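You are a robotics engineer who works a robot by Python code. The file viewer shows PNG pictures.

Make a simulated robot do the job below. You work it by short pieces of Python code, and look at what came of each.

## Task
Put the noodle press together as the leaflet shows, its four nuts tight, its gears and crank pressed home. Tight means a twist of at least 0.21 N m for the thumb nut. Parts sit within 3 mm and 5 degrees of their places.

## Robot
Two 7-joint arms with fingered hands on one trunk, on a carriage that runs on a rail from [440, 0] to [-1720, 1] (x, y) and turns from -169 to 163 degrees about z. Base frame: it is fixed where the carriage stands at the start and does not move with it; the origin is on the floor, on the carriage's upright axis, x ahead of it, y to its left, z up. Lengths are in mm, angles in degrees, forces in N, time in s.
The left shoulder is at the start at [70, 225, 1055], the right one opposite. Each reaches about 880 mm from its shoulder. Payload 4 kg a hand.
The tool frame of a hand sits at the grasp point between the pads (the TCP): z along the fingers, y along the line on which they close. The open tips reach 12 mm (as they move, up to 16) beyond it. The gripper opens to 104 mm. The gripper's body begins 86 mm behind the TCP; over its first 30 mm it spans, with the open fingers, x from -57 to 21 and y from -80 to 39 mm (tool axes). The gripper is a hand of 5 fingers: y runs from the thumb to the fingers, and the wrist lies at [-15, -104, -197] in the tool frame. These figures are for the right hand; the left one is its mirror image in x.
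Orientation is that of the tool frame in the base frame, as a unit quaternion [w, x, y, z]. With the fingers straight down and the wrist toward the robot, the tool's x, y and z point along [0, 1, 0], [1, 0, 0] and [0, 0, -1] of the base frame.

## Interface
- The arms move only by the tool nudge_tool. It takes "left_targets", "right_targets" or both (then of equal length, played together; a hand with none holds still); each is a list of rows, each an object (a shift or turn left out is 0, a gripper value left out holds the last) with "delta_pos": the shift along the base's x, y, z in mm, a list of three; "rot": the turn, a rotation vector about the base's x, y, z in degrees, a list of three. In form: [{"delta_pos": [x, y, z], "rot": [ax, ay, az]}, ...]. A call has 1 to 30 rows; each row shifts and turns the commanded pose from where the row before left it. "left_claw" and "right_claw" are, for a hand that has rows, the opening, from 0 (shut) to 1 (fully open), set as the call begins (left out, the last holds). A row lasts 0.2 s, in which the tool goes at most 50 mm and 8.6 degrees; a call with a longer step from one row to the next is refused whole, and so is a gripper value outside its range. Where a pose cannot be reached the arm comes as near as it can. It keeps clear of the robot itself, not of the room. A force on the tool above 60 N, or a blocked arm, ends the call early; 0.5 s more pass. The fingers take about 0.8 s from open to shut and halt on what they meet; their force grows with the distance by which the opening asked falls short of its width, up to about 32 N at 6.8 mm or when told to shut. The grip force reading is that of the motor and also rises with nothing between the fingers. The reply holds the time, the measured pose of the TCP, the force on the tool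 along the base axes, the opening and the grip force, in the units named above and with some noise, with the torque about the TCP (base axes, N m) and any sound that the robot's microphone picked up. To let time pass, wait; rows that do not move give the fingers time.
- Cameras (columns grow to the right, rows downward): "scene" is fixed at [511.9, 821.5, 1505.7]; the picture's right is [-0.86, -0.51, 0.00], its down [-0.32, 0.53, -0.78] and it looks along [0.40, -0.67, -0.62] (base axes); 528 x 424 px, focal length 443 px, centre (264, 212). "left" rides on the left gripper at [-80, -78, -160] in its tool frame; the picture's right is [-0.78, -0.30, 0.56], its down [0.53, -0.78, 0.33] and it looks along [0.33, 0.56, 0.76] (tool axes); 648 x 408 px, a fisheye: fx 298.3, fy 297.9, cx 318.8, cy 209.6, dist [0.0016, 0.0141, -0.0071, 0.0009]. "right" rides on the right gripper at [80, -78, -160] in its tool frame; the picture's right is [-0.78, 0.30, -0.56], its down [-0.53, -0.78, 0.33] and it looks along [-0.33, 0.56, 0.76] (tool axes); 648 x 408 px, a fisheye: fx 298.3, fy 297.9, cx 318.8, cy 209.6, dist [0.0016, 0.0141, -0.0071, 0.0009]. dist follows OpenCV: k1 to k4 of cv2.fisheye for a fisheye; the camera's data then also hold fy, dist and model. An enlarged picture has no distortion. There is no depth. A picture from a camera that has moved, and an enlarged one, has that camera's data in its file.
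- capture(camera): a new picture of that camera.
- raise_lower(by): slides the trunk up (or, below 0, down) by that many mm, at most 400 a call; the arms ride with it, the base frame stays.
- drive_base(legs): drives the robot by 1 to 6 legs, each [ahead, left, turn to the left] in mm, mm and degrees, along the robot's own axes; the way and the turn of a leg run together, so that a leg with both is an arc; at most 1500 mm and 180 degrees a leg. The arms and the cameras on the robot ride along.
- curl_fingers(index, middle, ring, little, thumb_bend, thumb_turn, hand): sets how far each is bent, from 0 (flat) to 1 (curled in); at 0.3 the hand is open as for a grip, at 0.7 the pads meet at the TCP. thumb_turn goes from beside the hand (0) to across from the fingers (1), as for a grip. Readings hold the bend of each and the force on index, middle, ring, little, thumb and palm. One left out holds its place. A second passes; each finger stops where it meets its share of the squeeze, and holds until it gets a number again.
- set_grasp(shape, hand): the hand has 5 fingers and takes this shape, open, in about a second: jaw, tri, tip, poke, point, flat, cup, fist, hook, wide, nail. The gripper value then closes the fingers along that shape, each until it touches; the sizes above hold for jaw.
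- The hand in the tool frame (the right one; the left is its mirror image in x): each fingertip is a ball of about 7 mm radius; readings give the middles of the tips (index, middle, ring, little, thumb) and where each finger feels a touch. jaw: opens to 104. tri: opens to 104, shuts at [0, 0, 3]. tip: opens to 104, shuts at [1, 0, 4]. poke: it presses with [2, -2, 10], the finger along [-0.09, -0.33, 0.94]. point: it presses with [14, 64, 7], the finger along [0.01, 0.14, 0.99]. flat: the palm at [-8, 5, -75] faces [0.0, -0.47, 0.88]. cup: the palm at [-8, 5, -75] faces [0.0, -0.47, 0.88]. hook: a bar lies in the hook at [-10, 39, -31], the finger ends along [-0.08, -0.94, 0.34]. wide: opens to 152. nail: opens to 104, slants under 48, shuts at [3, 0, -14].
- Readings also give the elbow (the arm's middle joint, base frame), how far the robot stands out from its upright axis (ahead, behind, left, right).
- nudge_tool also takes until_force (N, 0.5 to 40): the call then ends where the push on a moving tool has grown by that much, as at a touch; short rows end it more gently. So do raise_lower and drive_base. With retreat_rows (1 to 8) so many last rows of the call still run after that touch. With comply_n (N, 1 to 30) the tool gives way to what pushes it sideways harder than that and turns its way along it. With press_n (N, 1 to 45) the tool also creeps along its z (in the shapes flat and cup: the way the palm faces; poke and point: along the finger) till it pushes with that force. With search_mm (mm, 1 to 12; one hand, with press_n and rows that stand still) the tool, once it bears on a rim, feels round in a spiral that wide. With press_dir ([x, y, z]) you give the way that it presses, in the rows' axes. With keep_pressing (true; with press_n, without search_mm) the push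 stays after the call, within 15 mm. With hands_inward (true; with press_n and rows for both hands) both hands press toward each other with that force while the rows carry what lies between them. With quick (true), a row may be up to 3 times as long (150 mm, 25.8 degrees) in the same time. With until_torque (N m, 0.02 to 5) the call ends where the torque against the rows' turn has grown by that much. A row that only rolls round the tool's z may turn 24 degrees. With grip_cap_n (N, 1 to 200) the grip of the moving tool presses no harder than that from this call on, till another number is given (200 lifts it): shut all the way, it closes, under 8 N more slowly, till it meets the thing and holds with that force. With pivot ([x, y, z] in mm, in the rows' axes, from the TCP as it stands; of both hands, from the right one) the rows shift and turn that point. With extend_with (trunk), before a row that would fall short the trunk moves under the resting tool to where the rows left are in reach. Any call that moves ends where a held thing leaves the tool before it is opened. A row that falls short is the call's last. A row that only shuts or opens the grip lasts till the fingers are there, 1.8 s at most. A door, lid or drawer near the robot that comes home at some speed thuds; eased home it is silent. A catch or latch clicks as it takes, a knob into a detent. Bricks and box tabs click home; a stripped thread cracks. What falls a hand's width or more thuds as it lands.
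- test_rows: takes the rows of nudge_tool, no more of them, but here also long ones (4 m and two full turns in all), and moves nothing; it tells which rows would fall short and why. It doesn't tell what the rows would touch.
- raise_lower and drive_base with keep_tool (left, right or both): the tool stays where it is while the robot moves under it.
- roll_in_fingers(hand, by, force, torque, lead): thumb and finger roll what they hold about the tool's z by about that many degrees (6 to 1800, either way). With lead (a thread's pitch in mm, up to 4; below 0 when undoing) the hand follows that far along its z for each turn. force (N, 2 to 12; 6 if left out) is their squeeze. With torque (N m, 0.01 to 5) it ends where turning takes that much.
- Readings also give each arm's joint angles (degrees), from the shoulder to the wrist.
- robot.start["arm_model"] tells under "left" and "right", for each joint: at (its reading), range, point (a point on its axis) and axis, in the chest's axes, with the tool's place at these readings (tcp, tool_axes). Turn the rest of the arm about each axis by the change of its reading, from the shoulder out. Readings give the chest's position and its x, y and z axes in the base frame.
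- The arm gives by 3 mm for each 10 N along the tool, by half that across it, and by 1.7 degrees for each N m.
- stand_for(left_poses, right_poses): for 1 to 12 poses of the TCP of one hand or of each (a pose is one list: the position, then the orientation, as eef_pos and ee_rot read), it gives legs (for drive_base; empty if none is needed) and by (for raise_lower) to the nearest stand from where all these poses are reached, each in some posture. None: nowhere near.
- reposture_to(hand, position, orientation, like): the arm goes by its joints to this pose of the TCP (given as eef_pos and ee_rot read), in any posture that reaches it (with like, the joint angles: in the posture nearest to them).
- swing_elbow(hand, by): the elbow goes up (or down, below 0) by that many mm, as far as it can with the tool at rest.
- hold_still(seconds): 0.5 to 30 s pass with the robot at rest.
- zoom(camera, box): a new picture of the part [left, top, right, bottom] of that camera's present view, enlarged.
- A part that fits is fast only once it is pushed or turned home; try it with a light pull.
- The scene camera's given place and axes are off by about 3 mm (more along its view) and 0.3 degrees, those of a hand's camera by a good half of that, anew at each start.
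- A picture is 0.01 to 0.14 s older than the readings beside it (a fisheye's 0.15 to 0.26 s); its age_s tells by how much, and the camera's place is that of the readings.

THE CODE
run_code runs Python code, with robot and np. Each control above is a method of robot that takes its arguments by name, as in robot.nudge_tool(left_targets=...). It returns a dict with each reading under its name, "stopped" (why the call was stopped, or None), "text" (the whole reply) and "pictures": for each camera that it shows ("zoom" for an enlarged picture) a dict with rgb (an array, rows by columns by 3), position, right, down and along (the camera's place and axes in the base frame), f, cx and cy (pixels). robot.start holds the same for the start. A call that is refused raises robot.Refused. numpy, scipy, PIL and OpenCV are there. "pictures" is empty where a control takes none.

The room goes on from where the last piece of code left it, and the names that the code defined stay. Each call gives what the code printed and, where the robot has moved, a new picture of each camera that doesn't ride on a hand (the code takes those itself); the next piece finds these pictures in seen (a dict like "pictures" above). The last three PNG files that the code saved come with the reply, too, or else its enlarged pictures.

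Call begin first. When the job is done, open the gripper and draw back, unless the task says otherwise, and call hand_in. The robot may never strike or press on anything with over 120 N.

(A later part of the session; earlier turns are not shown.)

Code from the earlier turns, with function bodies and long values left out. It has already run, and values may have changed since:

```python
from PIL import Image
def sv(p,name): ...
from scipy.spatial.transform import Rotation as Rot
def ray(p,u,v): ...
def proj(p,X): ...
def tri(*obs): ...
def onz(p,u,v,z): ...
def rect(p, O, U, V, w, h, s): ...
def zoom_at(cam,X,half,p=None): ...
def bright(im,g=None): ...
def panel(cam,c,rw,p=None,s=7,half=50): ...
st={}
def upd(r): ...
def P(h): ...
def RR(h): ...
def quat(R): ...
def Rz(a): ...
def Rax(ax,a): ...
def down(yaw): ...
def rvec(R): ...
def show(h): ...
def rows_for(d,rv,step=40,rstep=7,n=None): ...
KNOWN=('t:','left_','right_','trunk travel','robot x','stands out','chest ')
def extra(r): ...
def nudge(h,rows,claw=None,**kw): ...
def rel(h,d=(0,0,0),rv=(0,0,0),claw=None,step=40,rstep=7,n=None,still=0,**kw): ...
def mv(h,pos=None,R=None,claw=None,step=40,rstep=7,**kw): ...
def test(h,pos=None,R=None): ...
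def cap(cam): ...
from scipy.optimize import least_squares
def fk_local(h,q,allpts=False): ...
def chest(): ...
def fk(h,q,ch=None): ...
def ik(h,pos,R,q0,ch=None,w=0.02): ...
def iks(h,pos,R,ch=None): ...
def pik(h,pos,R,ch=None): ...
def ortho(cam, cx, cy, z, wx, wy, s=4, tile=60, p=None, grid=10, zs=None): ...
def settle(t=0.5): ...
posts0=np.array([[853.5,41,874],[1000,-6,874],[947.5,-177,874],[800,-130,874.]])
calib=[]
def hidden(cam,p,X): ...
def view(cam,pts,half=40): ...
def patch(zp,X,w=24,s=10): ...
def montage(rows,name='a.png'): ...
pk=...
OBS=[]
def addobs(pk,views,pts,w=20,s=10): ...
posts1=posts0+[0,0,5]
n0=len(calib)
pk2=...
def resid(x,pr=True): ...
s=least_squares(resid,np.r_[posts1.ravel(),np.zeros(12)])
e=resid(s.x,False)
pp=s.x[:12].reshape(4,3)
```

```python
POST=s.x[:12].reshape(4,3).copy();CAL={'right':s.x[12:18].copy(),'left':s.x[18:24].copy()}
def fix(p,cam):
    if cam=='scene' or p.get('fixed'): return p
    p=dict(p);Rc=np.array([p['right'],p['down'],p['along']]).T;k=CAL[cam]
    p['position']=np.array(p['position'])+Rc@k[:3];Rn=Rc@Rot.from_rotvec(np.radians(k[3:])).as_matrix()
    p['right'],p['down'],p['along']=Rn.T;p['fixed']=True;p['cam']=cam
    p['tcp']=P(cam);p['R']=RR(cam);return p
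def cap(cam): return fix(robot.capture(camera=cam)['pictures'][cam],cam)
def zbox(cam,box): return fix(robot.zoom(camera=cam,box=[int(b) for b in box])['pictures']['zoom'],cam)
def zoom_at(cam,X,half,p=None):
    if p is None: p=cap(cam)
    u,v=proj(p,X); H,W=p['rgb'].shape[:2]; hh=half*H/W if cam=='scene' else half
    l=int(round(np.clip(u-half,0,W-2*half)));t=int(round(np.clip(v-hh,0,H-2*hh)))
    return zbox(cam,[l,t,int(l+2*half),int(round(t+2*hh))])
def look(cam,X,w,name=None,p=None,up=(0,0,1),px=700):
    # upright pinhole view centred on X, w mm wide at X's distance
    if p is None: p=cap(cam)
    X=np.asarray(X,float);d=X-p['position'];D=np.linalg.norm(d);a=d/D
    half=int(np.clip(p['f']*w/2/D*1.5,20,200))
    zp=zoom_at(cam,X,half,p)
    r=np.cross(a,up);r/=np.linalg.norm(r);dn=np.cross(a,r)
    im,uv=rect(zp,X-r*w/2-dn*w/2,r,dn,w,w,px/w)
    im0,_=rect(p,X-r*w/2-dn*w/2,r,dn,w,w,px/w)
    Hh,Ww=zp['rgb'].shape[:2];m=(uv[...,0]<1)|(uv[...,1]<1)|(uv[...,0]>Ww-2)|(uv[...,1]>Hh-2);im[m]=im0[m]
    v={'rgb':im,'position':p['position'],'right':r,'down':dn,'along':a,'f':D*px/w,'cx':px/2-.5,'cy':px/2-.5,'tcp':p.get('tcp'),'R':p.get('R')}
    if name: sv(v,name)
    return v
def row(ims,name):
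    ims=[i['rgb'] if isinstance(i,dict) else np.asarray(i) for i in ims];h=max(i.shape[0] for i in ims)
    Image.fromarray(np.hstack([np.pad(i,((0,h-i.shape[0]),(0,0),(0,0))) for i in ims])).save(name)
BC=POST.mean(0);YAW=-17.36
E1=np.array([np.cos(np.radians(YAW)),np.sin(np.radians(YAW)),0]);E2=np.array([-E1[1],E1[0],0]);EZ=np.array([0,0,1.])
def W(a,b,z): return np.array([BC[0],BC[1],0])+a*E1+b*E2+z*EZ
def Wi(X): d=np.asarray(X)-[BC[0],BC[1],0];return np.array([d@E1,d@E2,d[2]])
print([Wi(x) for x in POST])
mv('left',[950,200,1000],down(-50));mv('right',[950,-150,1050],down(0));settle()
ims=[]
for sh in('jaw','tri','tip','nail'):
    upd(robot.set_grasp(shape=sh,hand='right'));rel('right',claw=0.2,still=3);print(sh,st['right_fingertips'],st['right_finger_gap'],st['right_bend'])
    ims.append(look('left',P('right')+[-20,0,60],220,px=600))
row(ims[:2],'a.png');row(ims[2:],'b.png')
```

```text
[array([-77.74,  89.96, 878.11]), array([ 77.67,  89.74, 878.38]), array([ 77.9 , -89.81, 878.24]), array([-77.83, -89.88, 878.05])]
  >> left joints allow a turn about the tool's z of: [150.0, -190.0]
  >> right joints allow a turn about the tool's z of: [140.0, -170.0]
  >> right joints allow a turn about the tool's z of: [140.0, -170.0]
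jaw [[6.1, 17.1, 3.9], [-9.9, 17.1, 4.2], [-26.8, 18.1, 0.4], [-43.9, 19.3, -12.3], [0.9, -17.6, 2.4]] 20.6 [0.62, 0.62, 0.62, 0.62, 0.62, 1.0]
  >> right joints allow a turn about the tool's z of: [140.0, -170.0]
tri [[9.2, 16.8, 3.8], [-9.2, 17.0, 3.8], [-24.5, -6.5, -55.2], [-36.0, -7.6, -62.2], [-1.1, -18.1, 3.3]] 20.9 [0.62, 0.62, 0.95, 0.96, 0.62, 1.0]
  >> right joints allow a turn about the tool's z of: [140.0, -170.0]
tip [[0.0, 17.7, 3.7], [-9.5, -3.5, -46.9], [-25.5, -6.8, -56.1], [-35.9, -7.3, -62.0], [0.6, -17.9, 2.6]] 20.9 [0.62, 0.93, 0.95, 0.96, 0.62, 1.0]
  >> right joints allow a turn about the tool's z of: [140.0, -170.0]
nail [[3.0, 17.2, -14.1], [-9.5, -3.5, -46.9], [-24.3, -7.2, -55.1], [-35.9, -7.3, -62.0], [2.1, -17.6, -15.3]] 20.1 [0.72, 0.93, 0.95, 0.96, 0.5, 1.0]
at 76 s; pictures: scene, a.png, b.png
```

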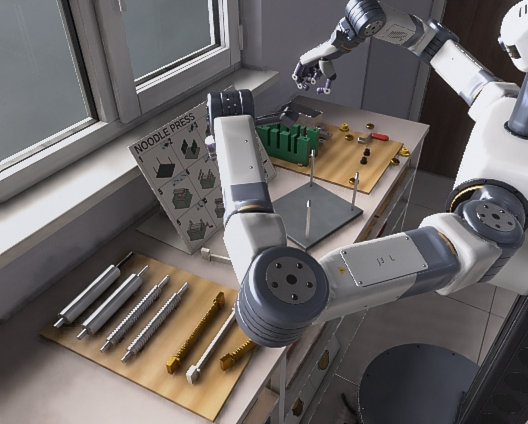

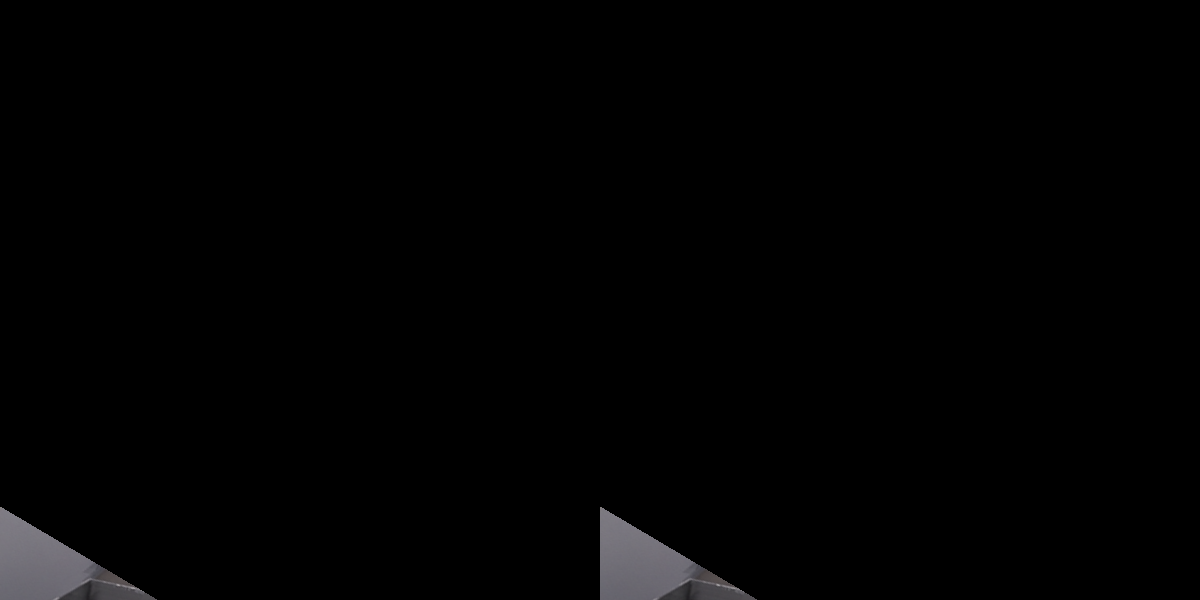

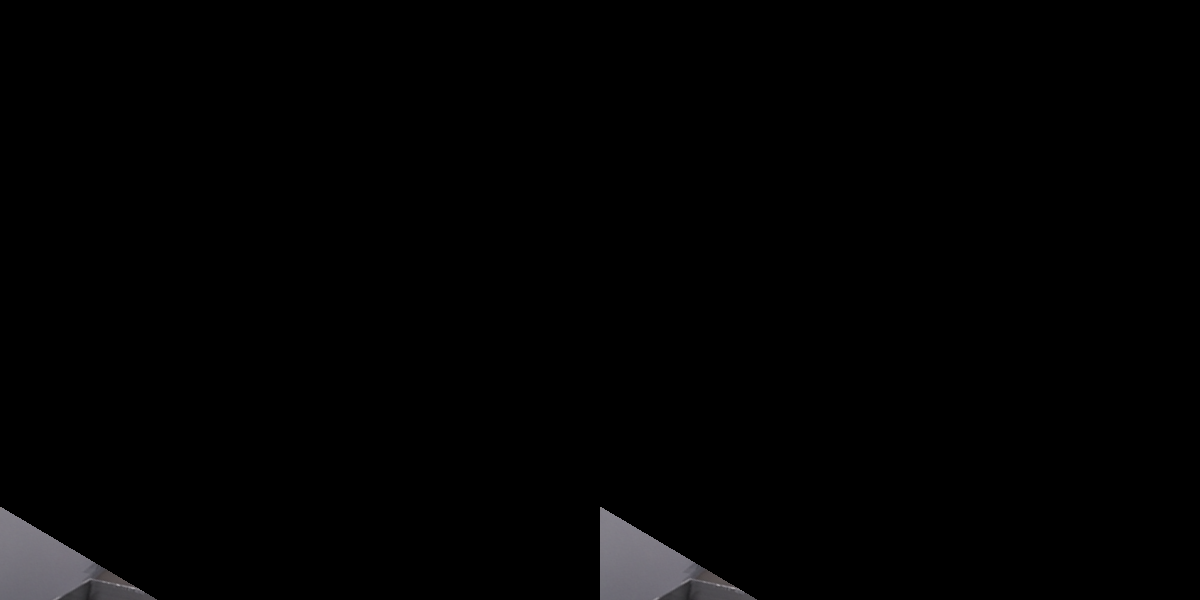

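```python
mv('right',[930,-200,940],down(0))
mv('left',[1000,170,960],Rax([1,0,0],-25)@down(-80));settle();print(st['left_joint angles'])
ims=[]
for sh in('jaw','tri','tip','nail'):
    upd(robot.set_grasp(shape=sh,hand='right'));rel('right',claw=0.2,still=3)
    ims.append(look('left',P('right')+[-10,0,50],200,px=600))
row(ims[:2],'a.png');row(ims[2:],'b.png');sv(cap('left'),'c.png')
```

```text
>> right joints allow a turn about the tool's z of: [130.0, -220.0]
  >> left joints allow a turn about the tool's z of: [110.0, -240.0]
[80.7, 52.5, -68.9, 83.3, 134.1, -66.4, -55.1]
  >> right joints allow a turn about the tool's z of: [130.0, -220.0]
  >> right joints allow a turn about the tool's z of: [130.0, -220.0]
  >> right joints allow a turn about the tool's z of: [130.0, -220.0]
  >> right joints allow a turn about the tool's z of: [130.0, -220.0]
at 92 s; pictures: scene, a.png, b.png, c.png
```

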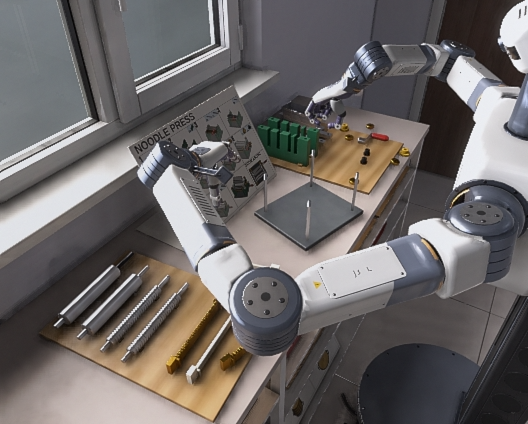

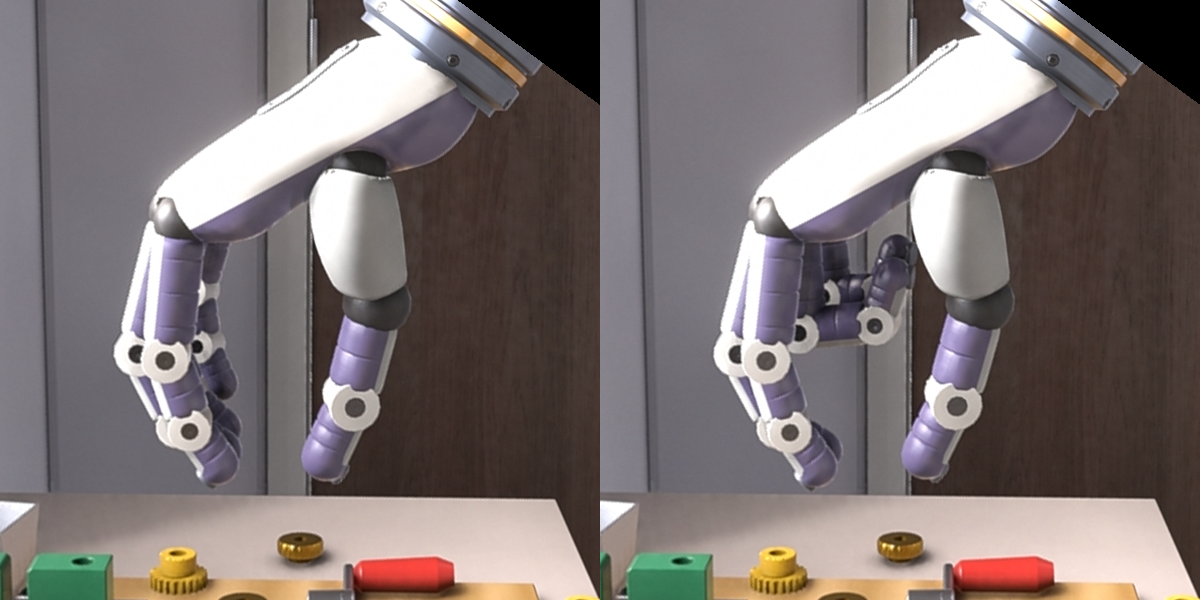

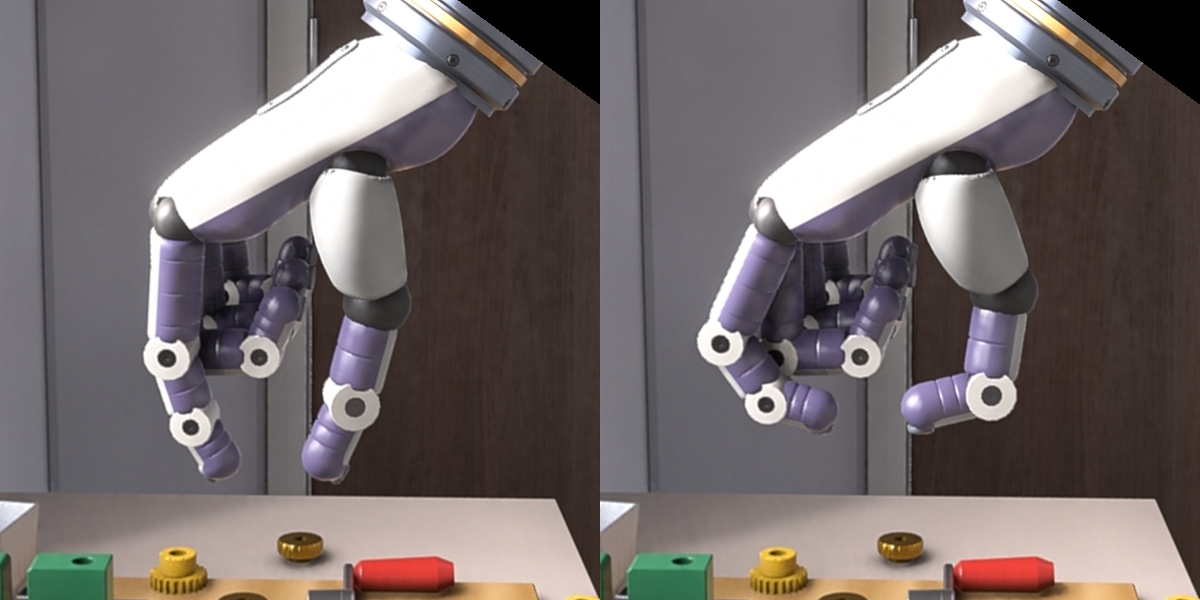

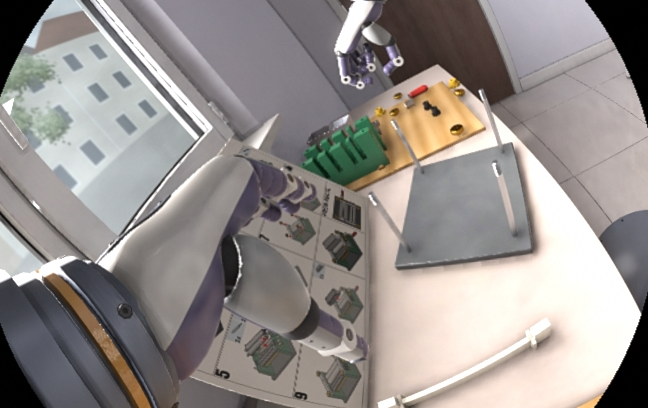

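```python
upd(robot.set_grasp(shape='tri',hand='right'))
mv('right',[1060,-330,960],down(0),claw=0.45);settle()
pA=cap('right')
I,zA=ortho('right',1090,-320,849,200,130,s=5,p=pA,tile=50)
mv('right',[1120,-300,940],down(70));settle();print(st['right_joint angles'])
pA2=cap('right')
I2,zA2=ortho('right',1090,-320,849,200,130,s=5,p=pA2,tile=50)
row([I,I2],'a.png');print(pA['position'],pA2['position'])
pl3=cap('left');zp=zoom_at('left',[1090,-274,800],60,pl3)
im,_=rect(zp,np.array([1200,-274,870.]),np.array([-1.,0,0]),np.array([0,0,-1.]),220,140,5);Image.fromarray(im).save('b.png')
```

```text
>> right joints allow a turn about the tool's z of: [130.0, -110.0]
  >> right joints allow a turn about the tool's z of: [180.0, -10.0]
[89.9, 33.5, -66.8, 38.3, 105.3, -88.2, -63.5]
[ 983.71 -251.27 1117.74] [1019.16 -345.31 1099.54]
at 98 s; pictures: scene, a.png, b.png
```

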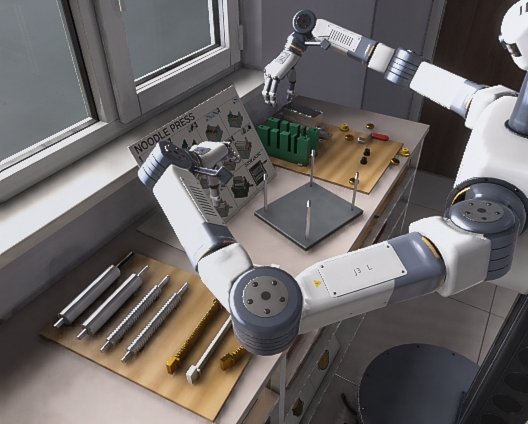

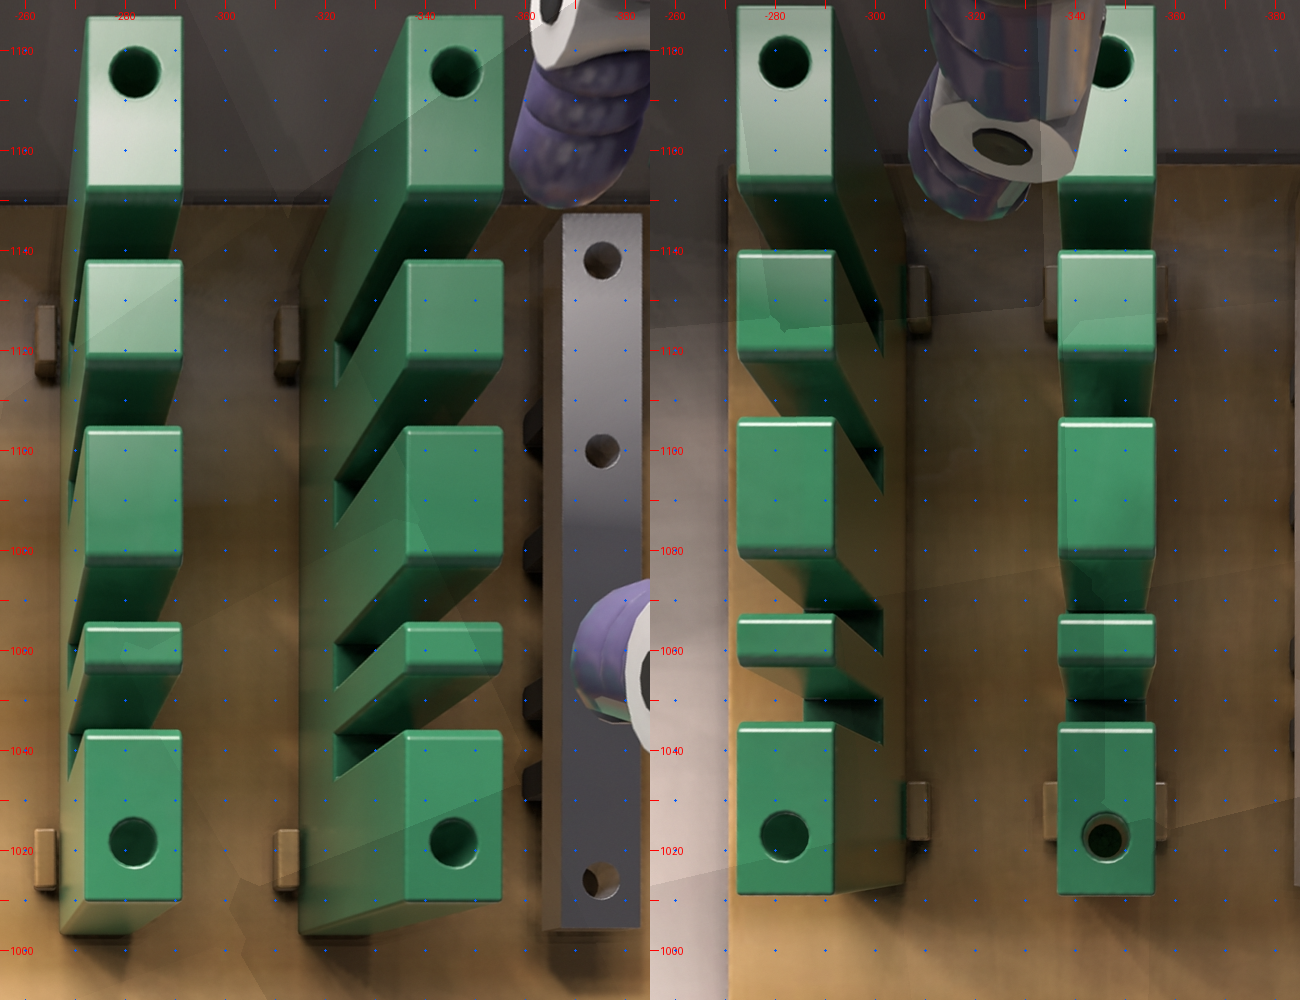

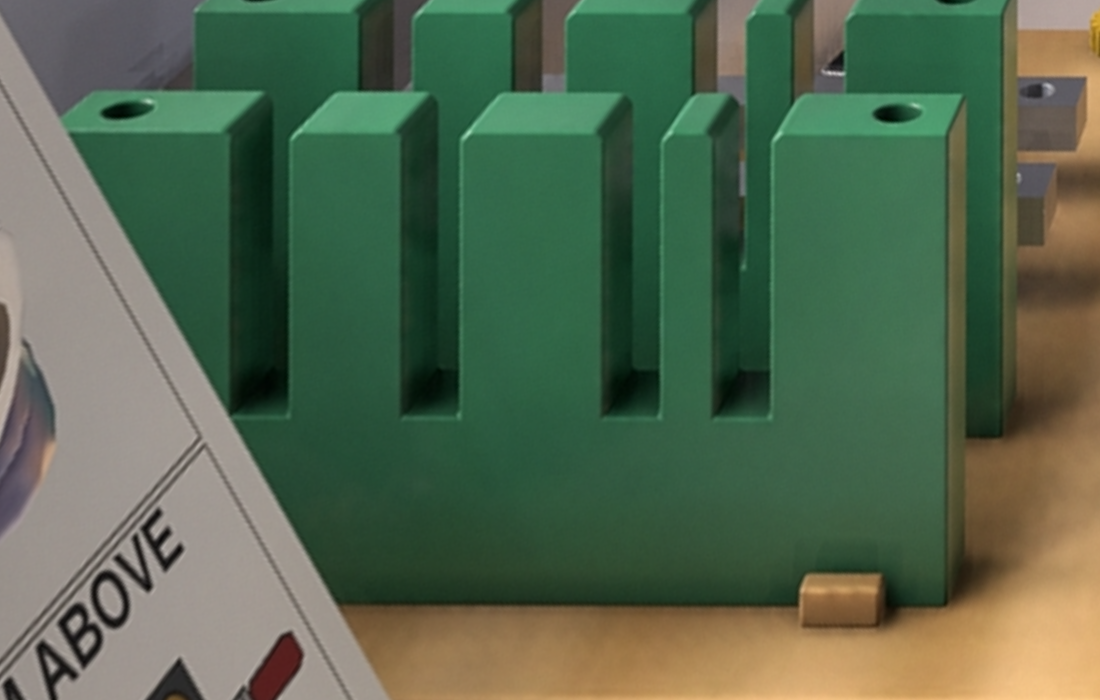

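```python
_extra=extra
def extra(r):
    ls=[l for l in r['text'].split('\n') if l.strip() and not l.startswith(KNOWN) and 'joints allow a turn' not in l]
    if ls: print('  >>',' | '.join(ls))
def go(h,pos=None,R=None,claw=None,tol=0.35,**kw):
    r=mv(h,pos,R,claw,still=2,**kw)
    if r['stopped']: print('STOPPED',r['stopped']);return r
    for _ in range(2):
        ep=0 if pos is None else np.linalg.norm(np.asarray(pos)-P(h)); er=0 if R is None else np.linalg.norm(rvec(R@RR(h).T))
        if ep<tol and er<0.2: break
        if ep>6 or er>4: print('not reached',ep,er);break
        r=mv(h,pos,R,still=2)
    return r
G=np.array([1093.8,-281.9,828])
test('right',G,down(90))
go('right',G+[0,0,50],down(90),claw=0.38);show('right');print(st['right_joint angles'],st['chest position'])
v1=look('right',G+[0,0,20],140);v2=look('left',G+[0,0,20],160);row([v1,v2],'a.png')
```

```text
every row is in reach
right fingertips at the last pose, as now bent (base frame): [[1085.0, -253.0, 823.0], [1103.0, -253.0, 823.0], [1119.0, -289.0, 882.0], [1131.0, -290.0, 889.0], [1094.0, -314.0, 824.0]]
right t 101.2 pos [1094.9 -281.8  879. ] y [0. 1. 0.] z [ 0.  0. -1.] F [-0.1, -0.9, 0.5] T [-0.02, 0.01, 0.0] gap 37.1 grip 0.0 ff [0.0, 0.1, 0.0, 0.0, 0.0, 0.0] stop None
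[83.6, 31.7, -65.2, 38.2, 106.7, -94.4, -81.7] [422.8, 0.5, 1060.4]
at 101 s; pictures: scene, a.png
```

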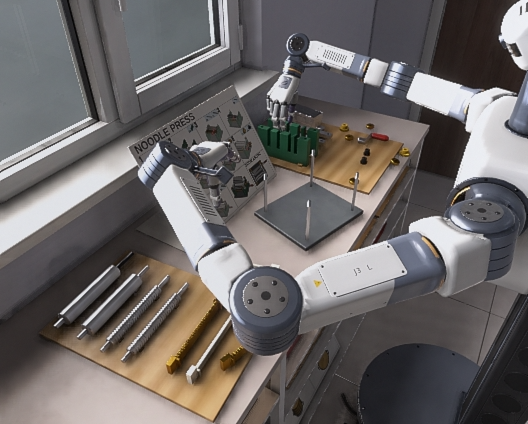

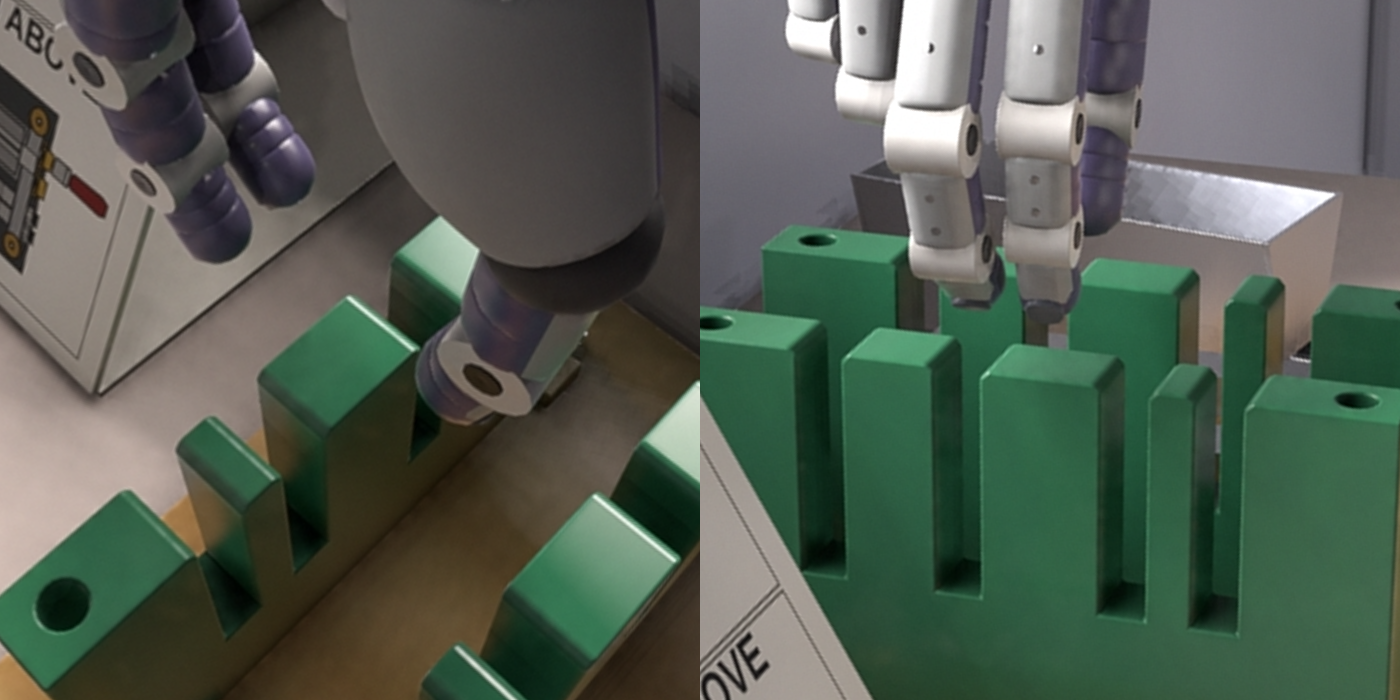

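```python
settle();show('right')
mv('right',G,step=10,until_force=5);settle();show('right')
v0=look('left',G+[0,0,0],160)
rel('right',claw=0,still=5);settle();show('right');print(st['right_fingertips'])
v1=look('right',G+[0,0,0],140);v2=look('left',G+[0,0,0],160);row([v1,v2],'a.png')
```

```text
right t 101.7 pos [1094.9 -281.6  879.1] y [0. 1. 0.] z [ 0.  0. -1.] F [0.0, 0.7, -1.6] T [-0.01, 0.01, -0.02] gap 37.1 grip 0.1 ff [0.0, 0.1, 0.0, 0.0, 0.1, 0.0] stop None
right t 104.7 pos [1092.  -281.7  828.1] y [0. 1. 0.] z [ 0.  0. -1.] F [0.1, -0.1, -0.2] T [0.01, 0.0, 0.0] gap 37.1 grip 0.1 ff [0.0, 0.1, 0.1, 0.0, 0.1, 0.0] stop None
right t 107.2 pos [1092.3 -281.   825.7] y [0. 1. 0.] z [ 0.  0. -1.] F [-0.6, 0.6, 1.2] T [0.01, 0.02, 0.06] gap 12.0 grip 32.4 ff [20.2, 16.6, 0.0, 0.1, 31.1, 0.1] stop None
[[4.8, 13.9, 3.7], [-5.8, 14.0, 3.5], [-25.1, -6.1, -65.0], [-36.7, -6.0, -70.1], [-0.4, -14.6, 3.0]]
at 107 s; pictures: scene, a.png
```

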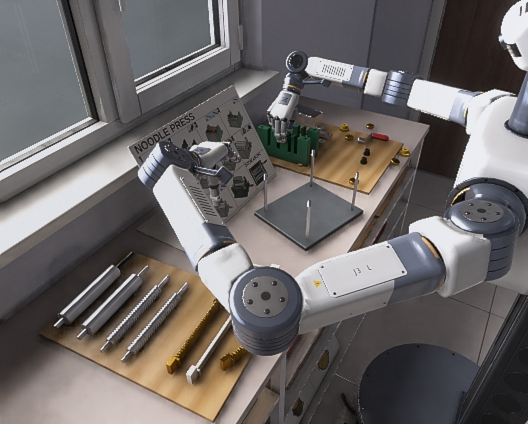

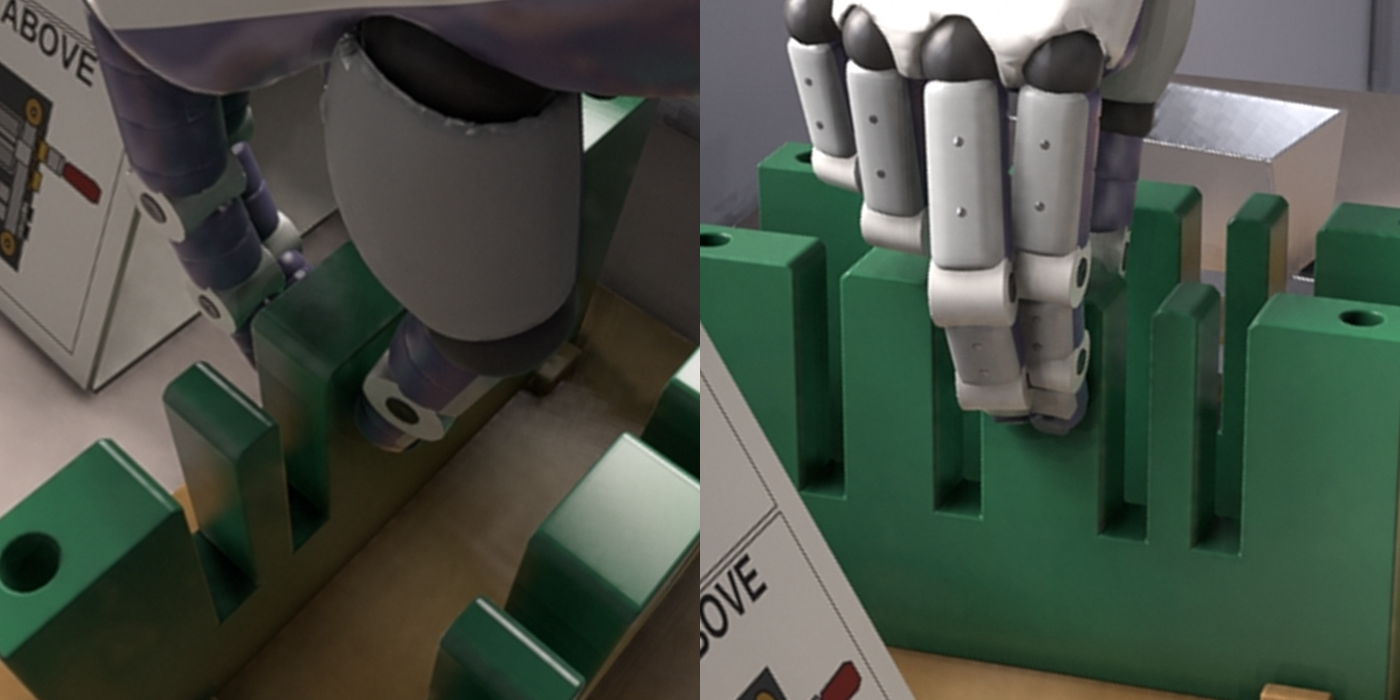

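```python
pg=(P('right'),RR('right'))
va=look('right',[1022,-282,846],60)
rel('right',[0,0,20],step=5,still=3);show('right');print(st['right_fingertips'])
vb=look('right',np.array([1022,-282,846])+P('right')-pg[0],60)
v2=look('left',G+[0,0,-10],230);row([va,vb],'a.png');sv(v2,'b.png')
```

```text
right t 110.0 pos [1092.4 -282.4  846.4] y [0. 1. 0.] z [ 0.  0. -1.] F [-0.2, 1.1, -7.4] T [0.01, 0.07, -0.01] gap 10.7 grip 32.0 ff [14.3, 15.7, 0.0, 0.1, 29.5, 0.0] stop None
[[12.4, 11.8, 4.2], [-11.0, 14.7, 5.0], [-24.9, -4.0, -66.5], [-37.4, -6.4, -71.0], [-1.9, -14.5, 2.7]]
at 110 s; pictures: scene, a.png, b.png
```

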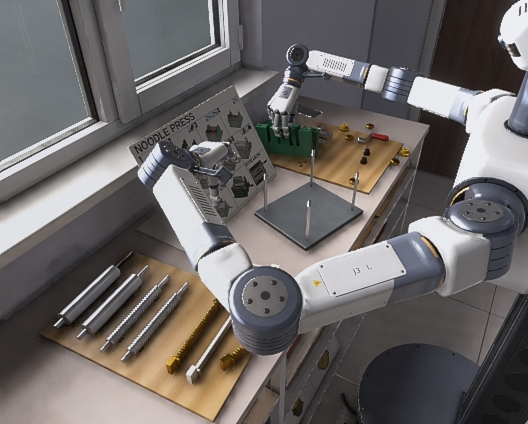

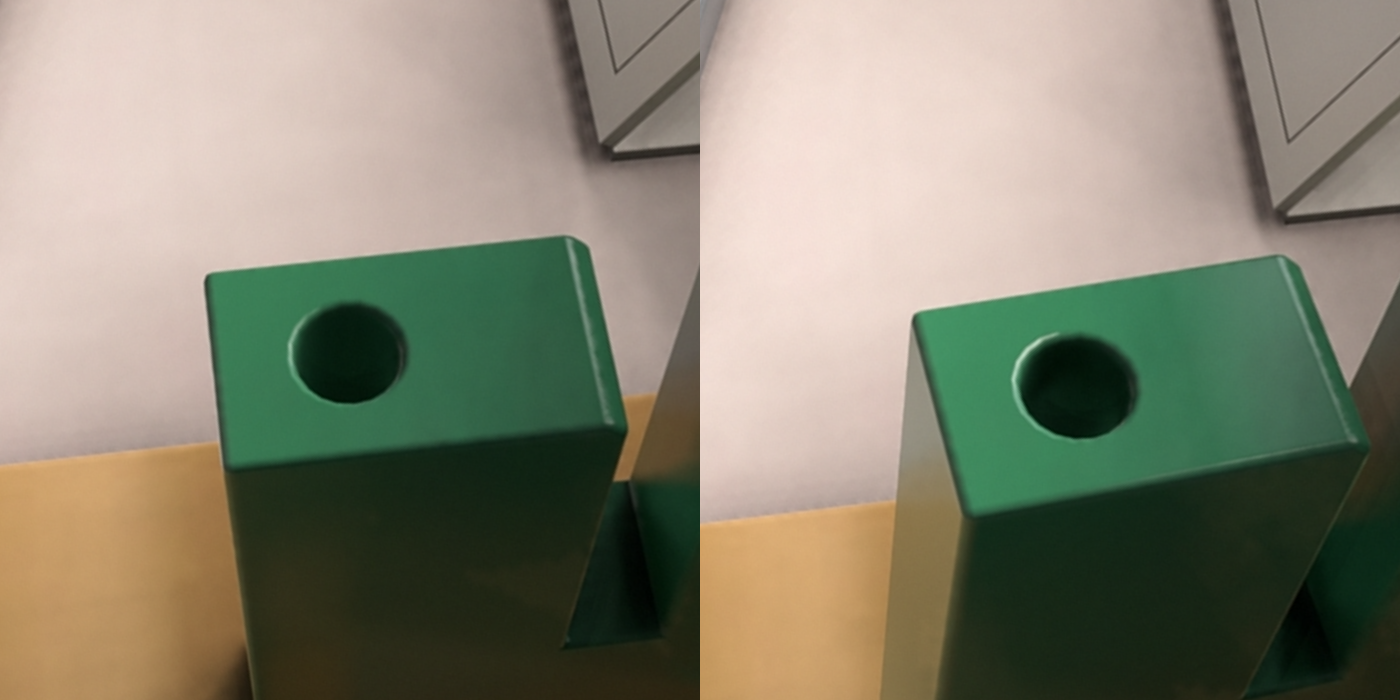

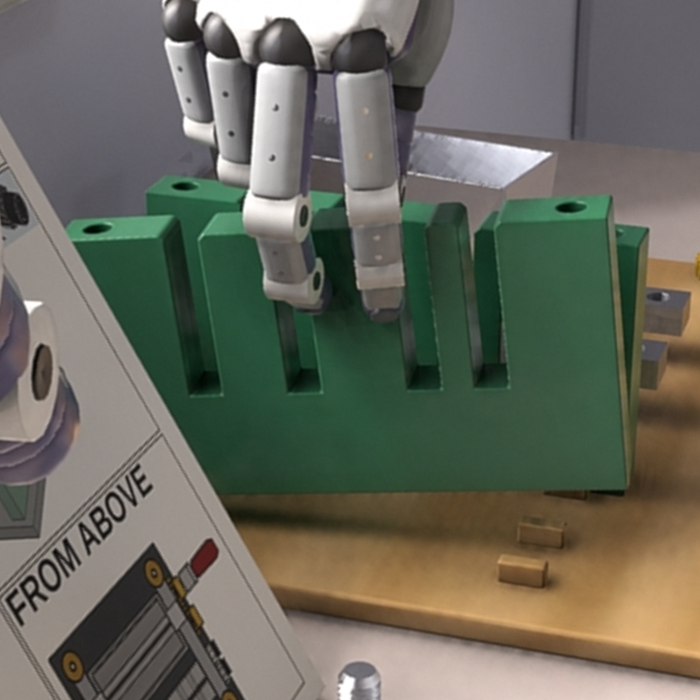

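```python
settle(1);show('right');print(st['right_fingertips'])
for i in range(6):
    rel('right',[0,0,-3.5],n=2,still=2);print(P('right'),st['right_wrist_force'],st['right_torque'],st['right_fingertips'][:2])
    if st['right_wrist_force'][2]>0: break
va=look('right',[1030,-282,800],120);v2=look('left',G+[0,0,-30],230);row([va,v2],'a.png')
```

```text
right t 111.0 pos [1092.8 -282.5  846.3] y [0.01 1.   0.  ] z [ 0.  0. -1.] F [-0.4, -0.7, -7.7] T [-0.03, -0.01, -0.06] gap 9.8 grip 32.0 ff [15.1, 14.0, 0.0, 0.0, 29.2, 0.1] stop None
[[13.3, 11.7, 3.9], [-7.9, 15.0, 4.0], [-24.9, -4.0, -66.5], [-37.4, -6.4, -71.0], [-0.5, -14.3, 3.0]]
[1092.3 -281.1  843.9] [0.0, -0.4, -7.2] [0.03, 0.02, -0.02] [[7.8, 12.7, 3.8], [-6.8, 12.8, 2.6]]
[1092.2 -280.7  839.5] [0.0, -0.6, -7.0] [0.08, 0.04, 0.08] [[10.2, 13.4, 3.3], [-14.1, 14.0, 3.1]]
[1092.6 -280.6  838.1] [0.4, -0.5, -6.7] [-0.04, 0.01, -0.03] [[7.7, 11.9, 4.1], [-5.2, 13.0, 3.1]]
[1091.6 -281.1  834.1] [-0.8, 0.8, -5.1] [0.08, 0.0, 0.1] [[7.4, 11.8, 3.8], [-9.2, 12.8, 3.4]]
[1093.2 -279.3  833.4] [3.0, 1.1, 0.0] [0.06, -0.01, 0.01] [[7.7, 12.7, 3.8], [-10.9, 11.7, 1.9]]
[1092.6 -279.7  833.4] [0.9, 1.6, 5.1] [0.06, -0.04, 0.02] [[7.4, 11.4, 4.5], [-10.9, 13.1, 3.2]]
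at 118 s; pictures: scene, a.png
```

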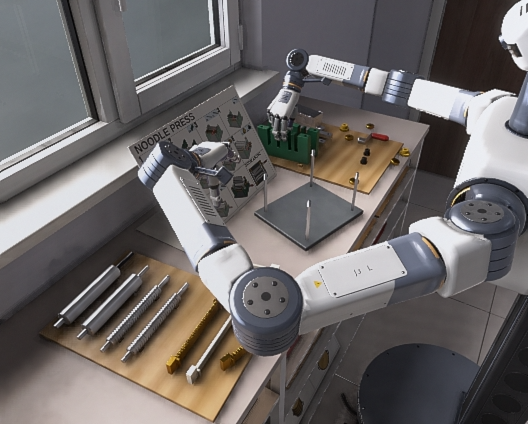

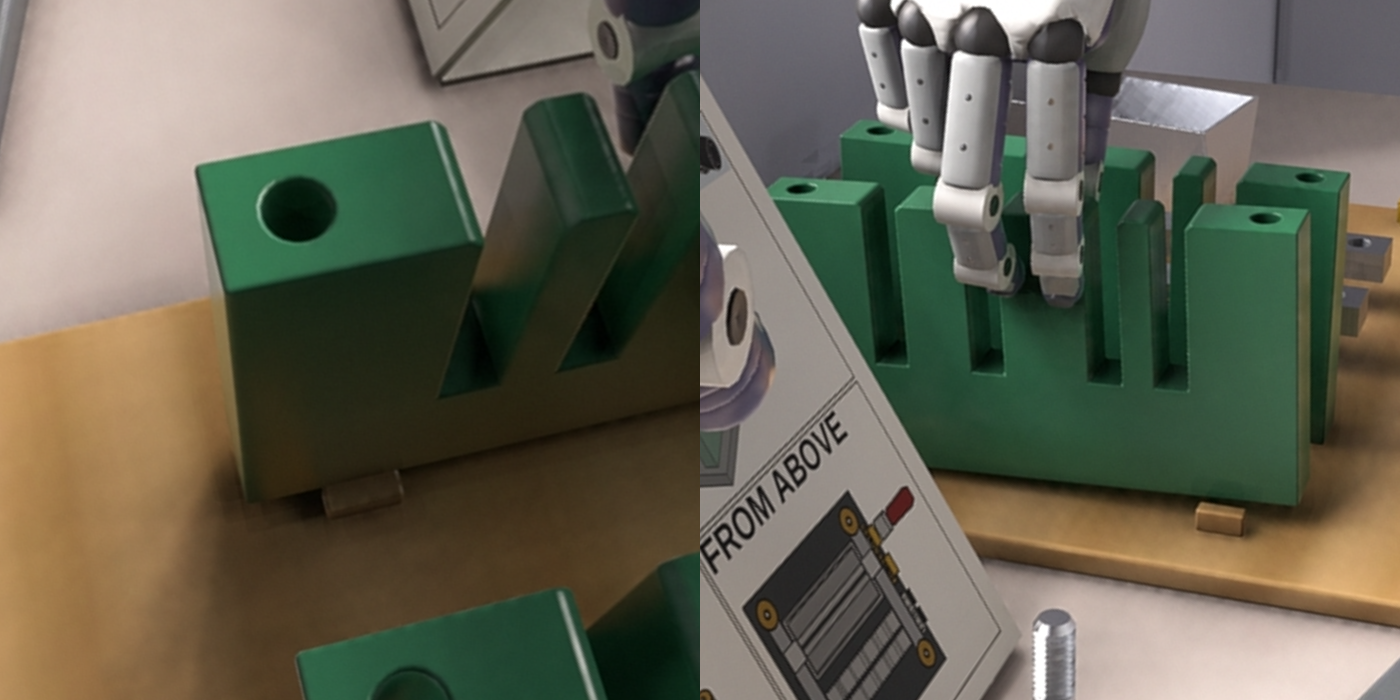

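```python
settle()
p=cap('right');sv(p,'b.png')
I,_=ortho('right',1090,-285,852,210,80,s=5,p=p,tile=50)
I2,_=ortho('right',1090,-285,757,210,80,s=5,p=p,tile=50)
pl3=cap('left');zp=zoom_at('left',[1090,-274,800],60,pl3)
im,_=rect(zp,np.array([1200,-272,870.]),np.array([-1.,0,0]),np.array([0,0,-1.]),220,140,4)
row([I,I2,im],'a.png');show('right')
```

```text
right t 118.7 pos [1092.7 -279.6  833.4] y [0. 1. 0.] z [ 0.01  0.   -1.  ] F [1.2, 0.4, 5.9] T [0.05, 0.02, 0.06] gap 11.4 grip 32.4 ff [17.7, 13.3, 0.0, 0.0, 29.8, 0.0] stop None
at 119 s; pictures: scene, b.png, a.png
```

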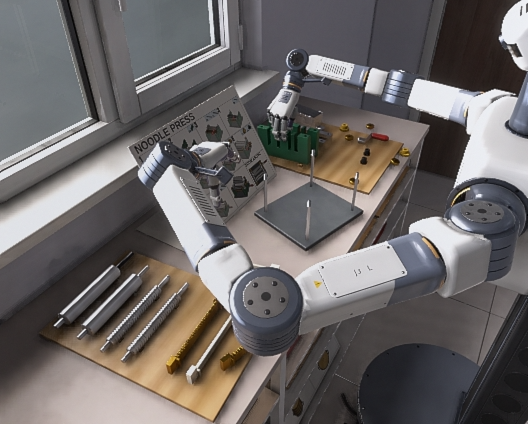

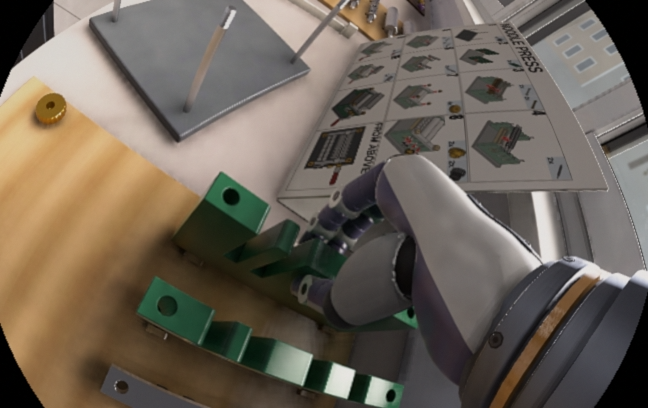

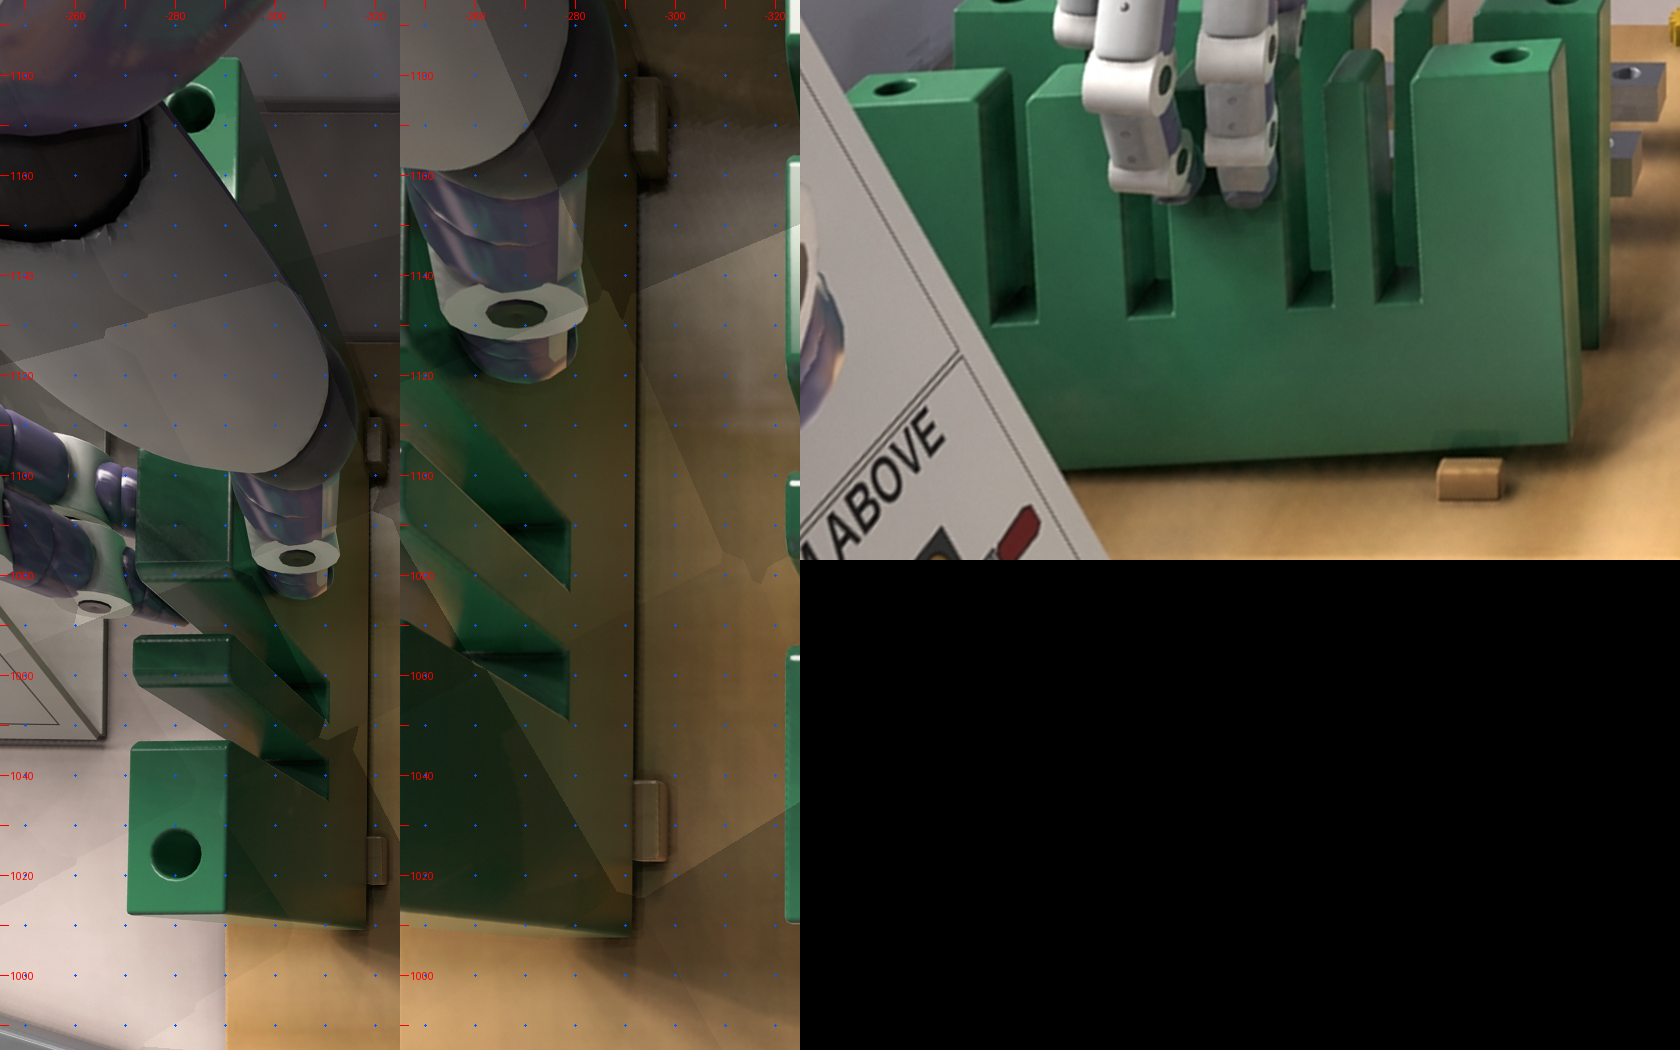

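```python
rel('right',[0,1.5,2.5],n=2,still=2);print(P('right'),st['right_wrist_force'],st['right_torque'])
for i in range(4):
    rel('right',[0,0,-2],n=2,still=2);print(P('right'),st['right_wrist_force'],st['right_torque'])
    if st['right_wrist_force'][2]>2: break
va=look('right',[1030,-282,800],120);v2=look('left',G+[0,0,-30],230);row([va,v2],'a.png')
```

```text
[1093.2 -277.8  832.5] [0.6, 0.8, 2.2] [0.01, -0.05, -0.13]
[1093.  -277.6  832.4] [0.1, 0.7, 5.1] [-0.01, -0.01, -0.15]
at 120 s; pictures: scene, a.png
```

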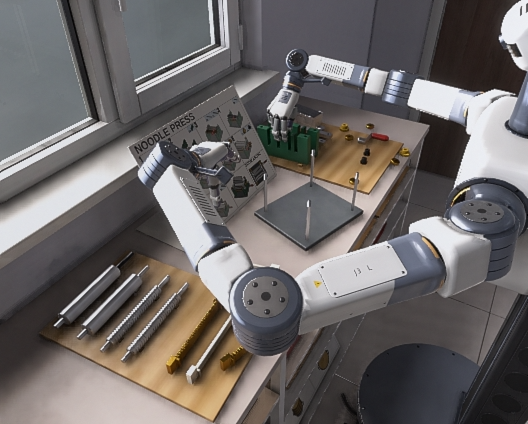

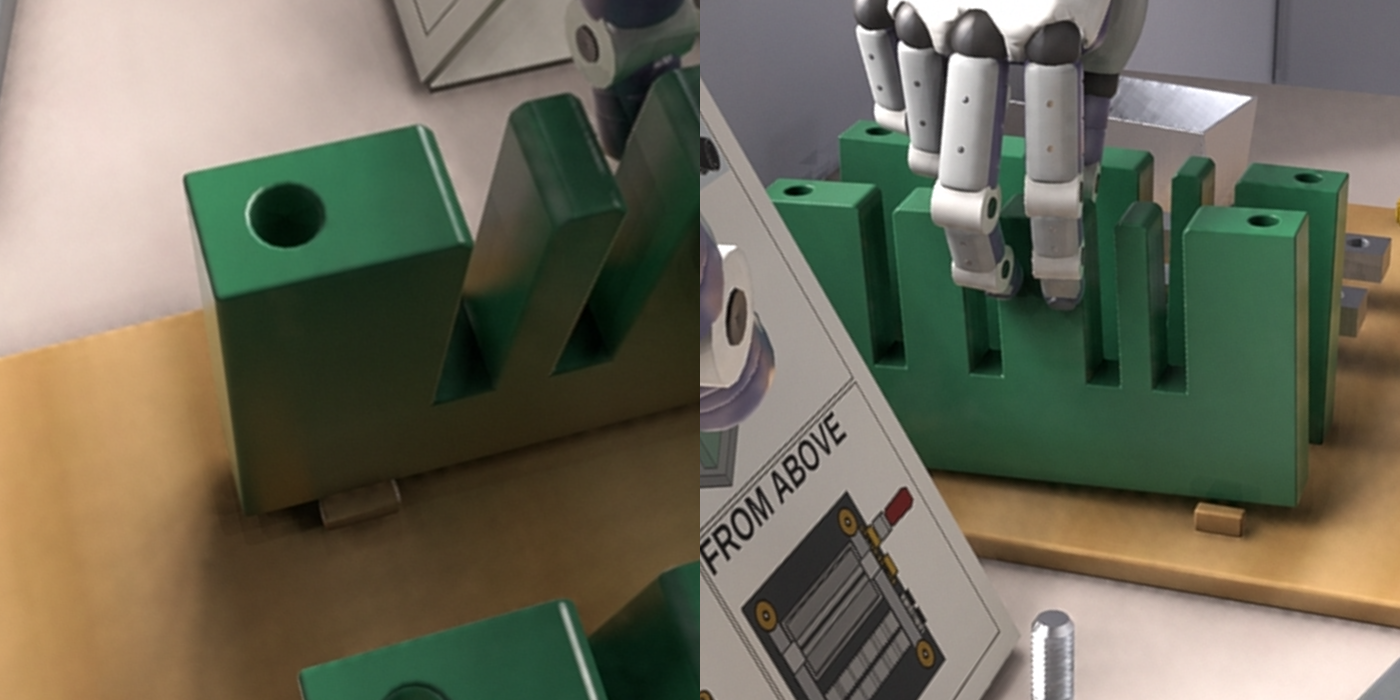

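```python
rel('right',[0,0,5],n=3,still=3);print(P('right'),st['right_wrist_force'],st['right_torque'])
I2,_=ortho('right',1090,-285,757,210,60,s=4,tile=50)
for i in range(6):
    rel('right',[0,0,-2],n=2,still=2);print(P('right'),st['right_wrist_force'],st['right_torque'])
    if st['right_wrist_force'][2]>1: break
va=look('right',[1030,-282,800],120);v2=look('left',G+[0,0,-30],230);row([I2,va,v2],'a.png')
```

```text
[1093.  -279.   832.6] [1.4, 0.5, -2.3] [0.05, -0.04, -0.08]
[1092.8 -279.1  832.4] [2.3, 0.7, 1.5] [0.01, -0.04, -0.17]
at 123 s; pictures: scene, a.png
```

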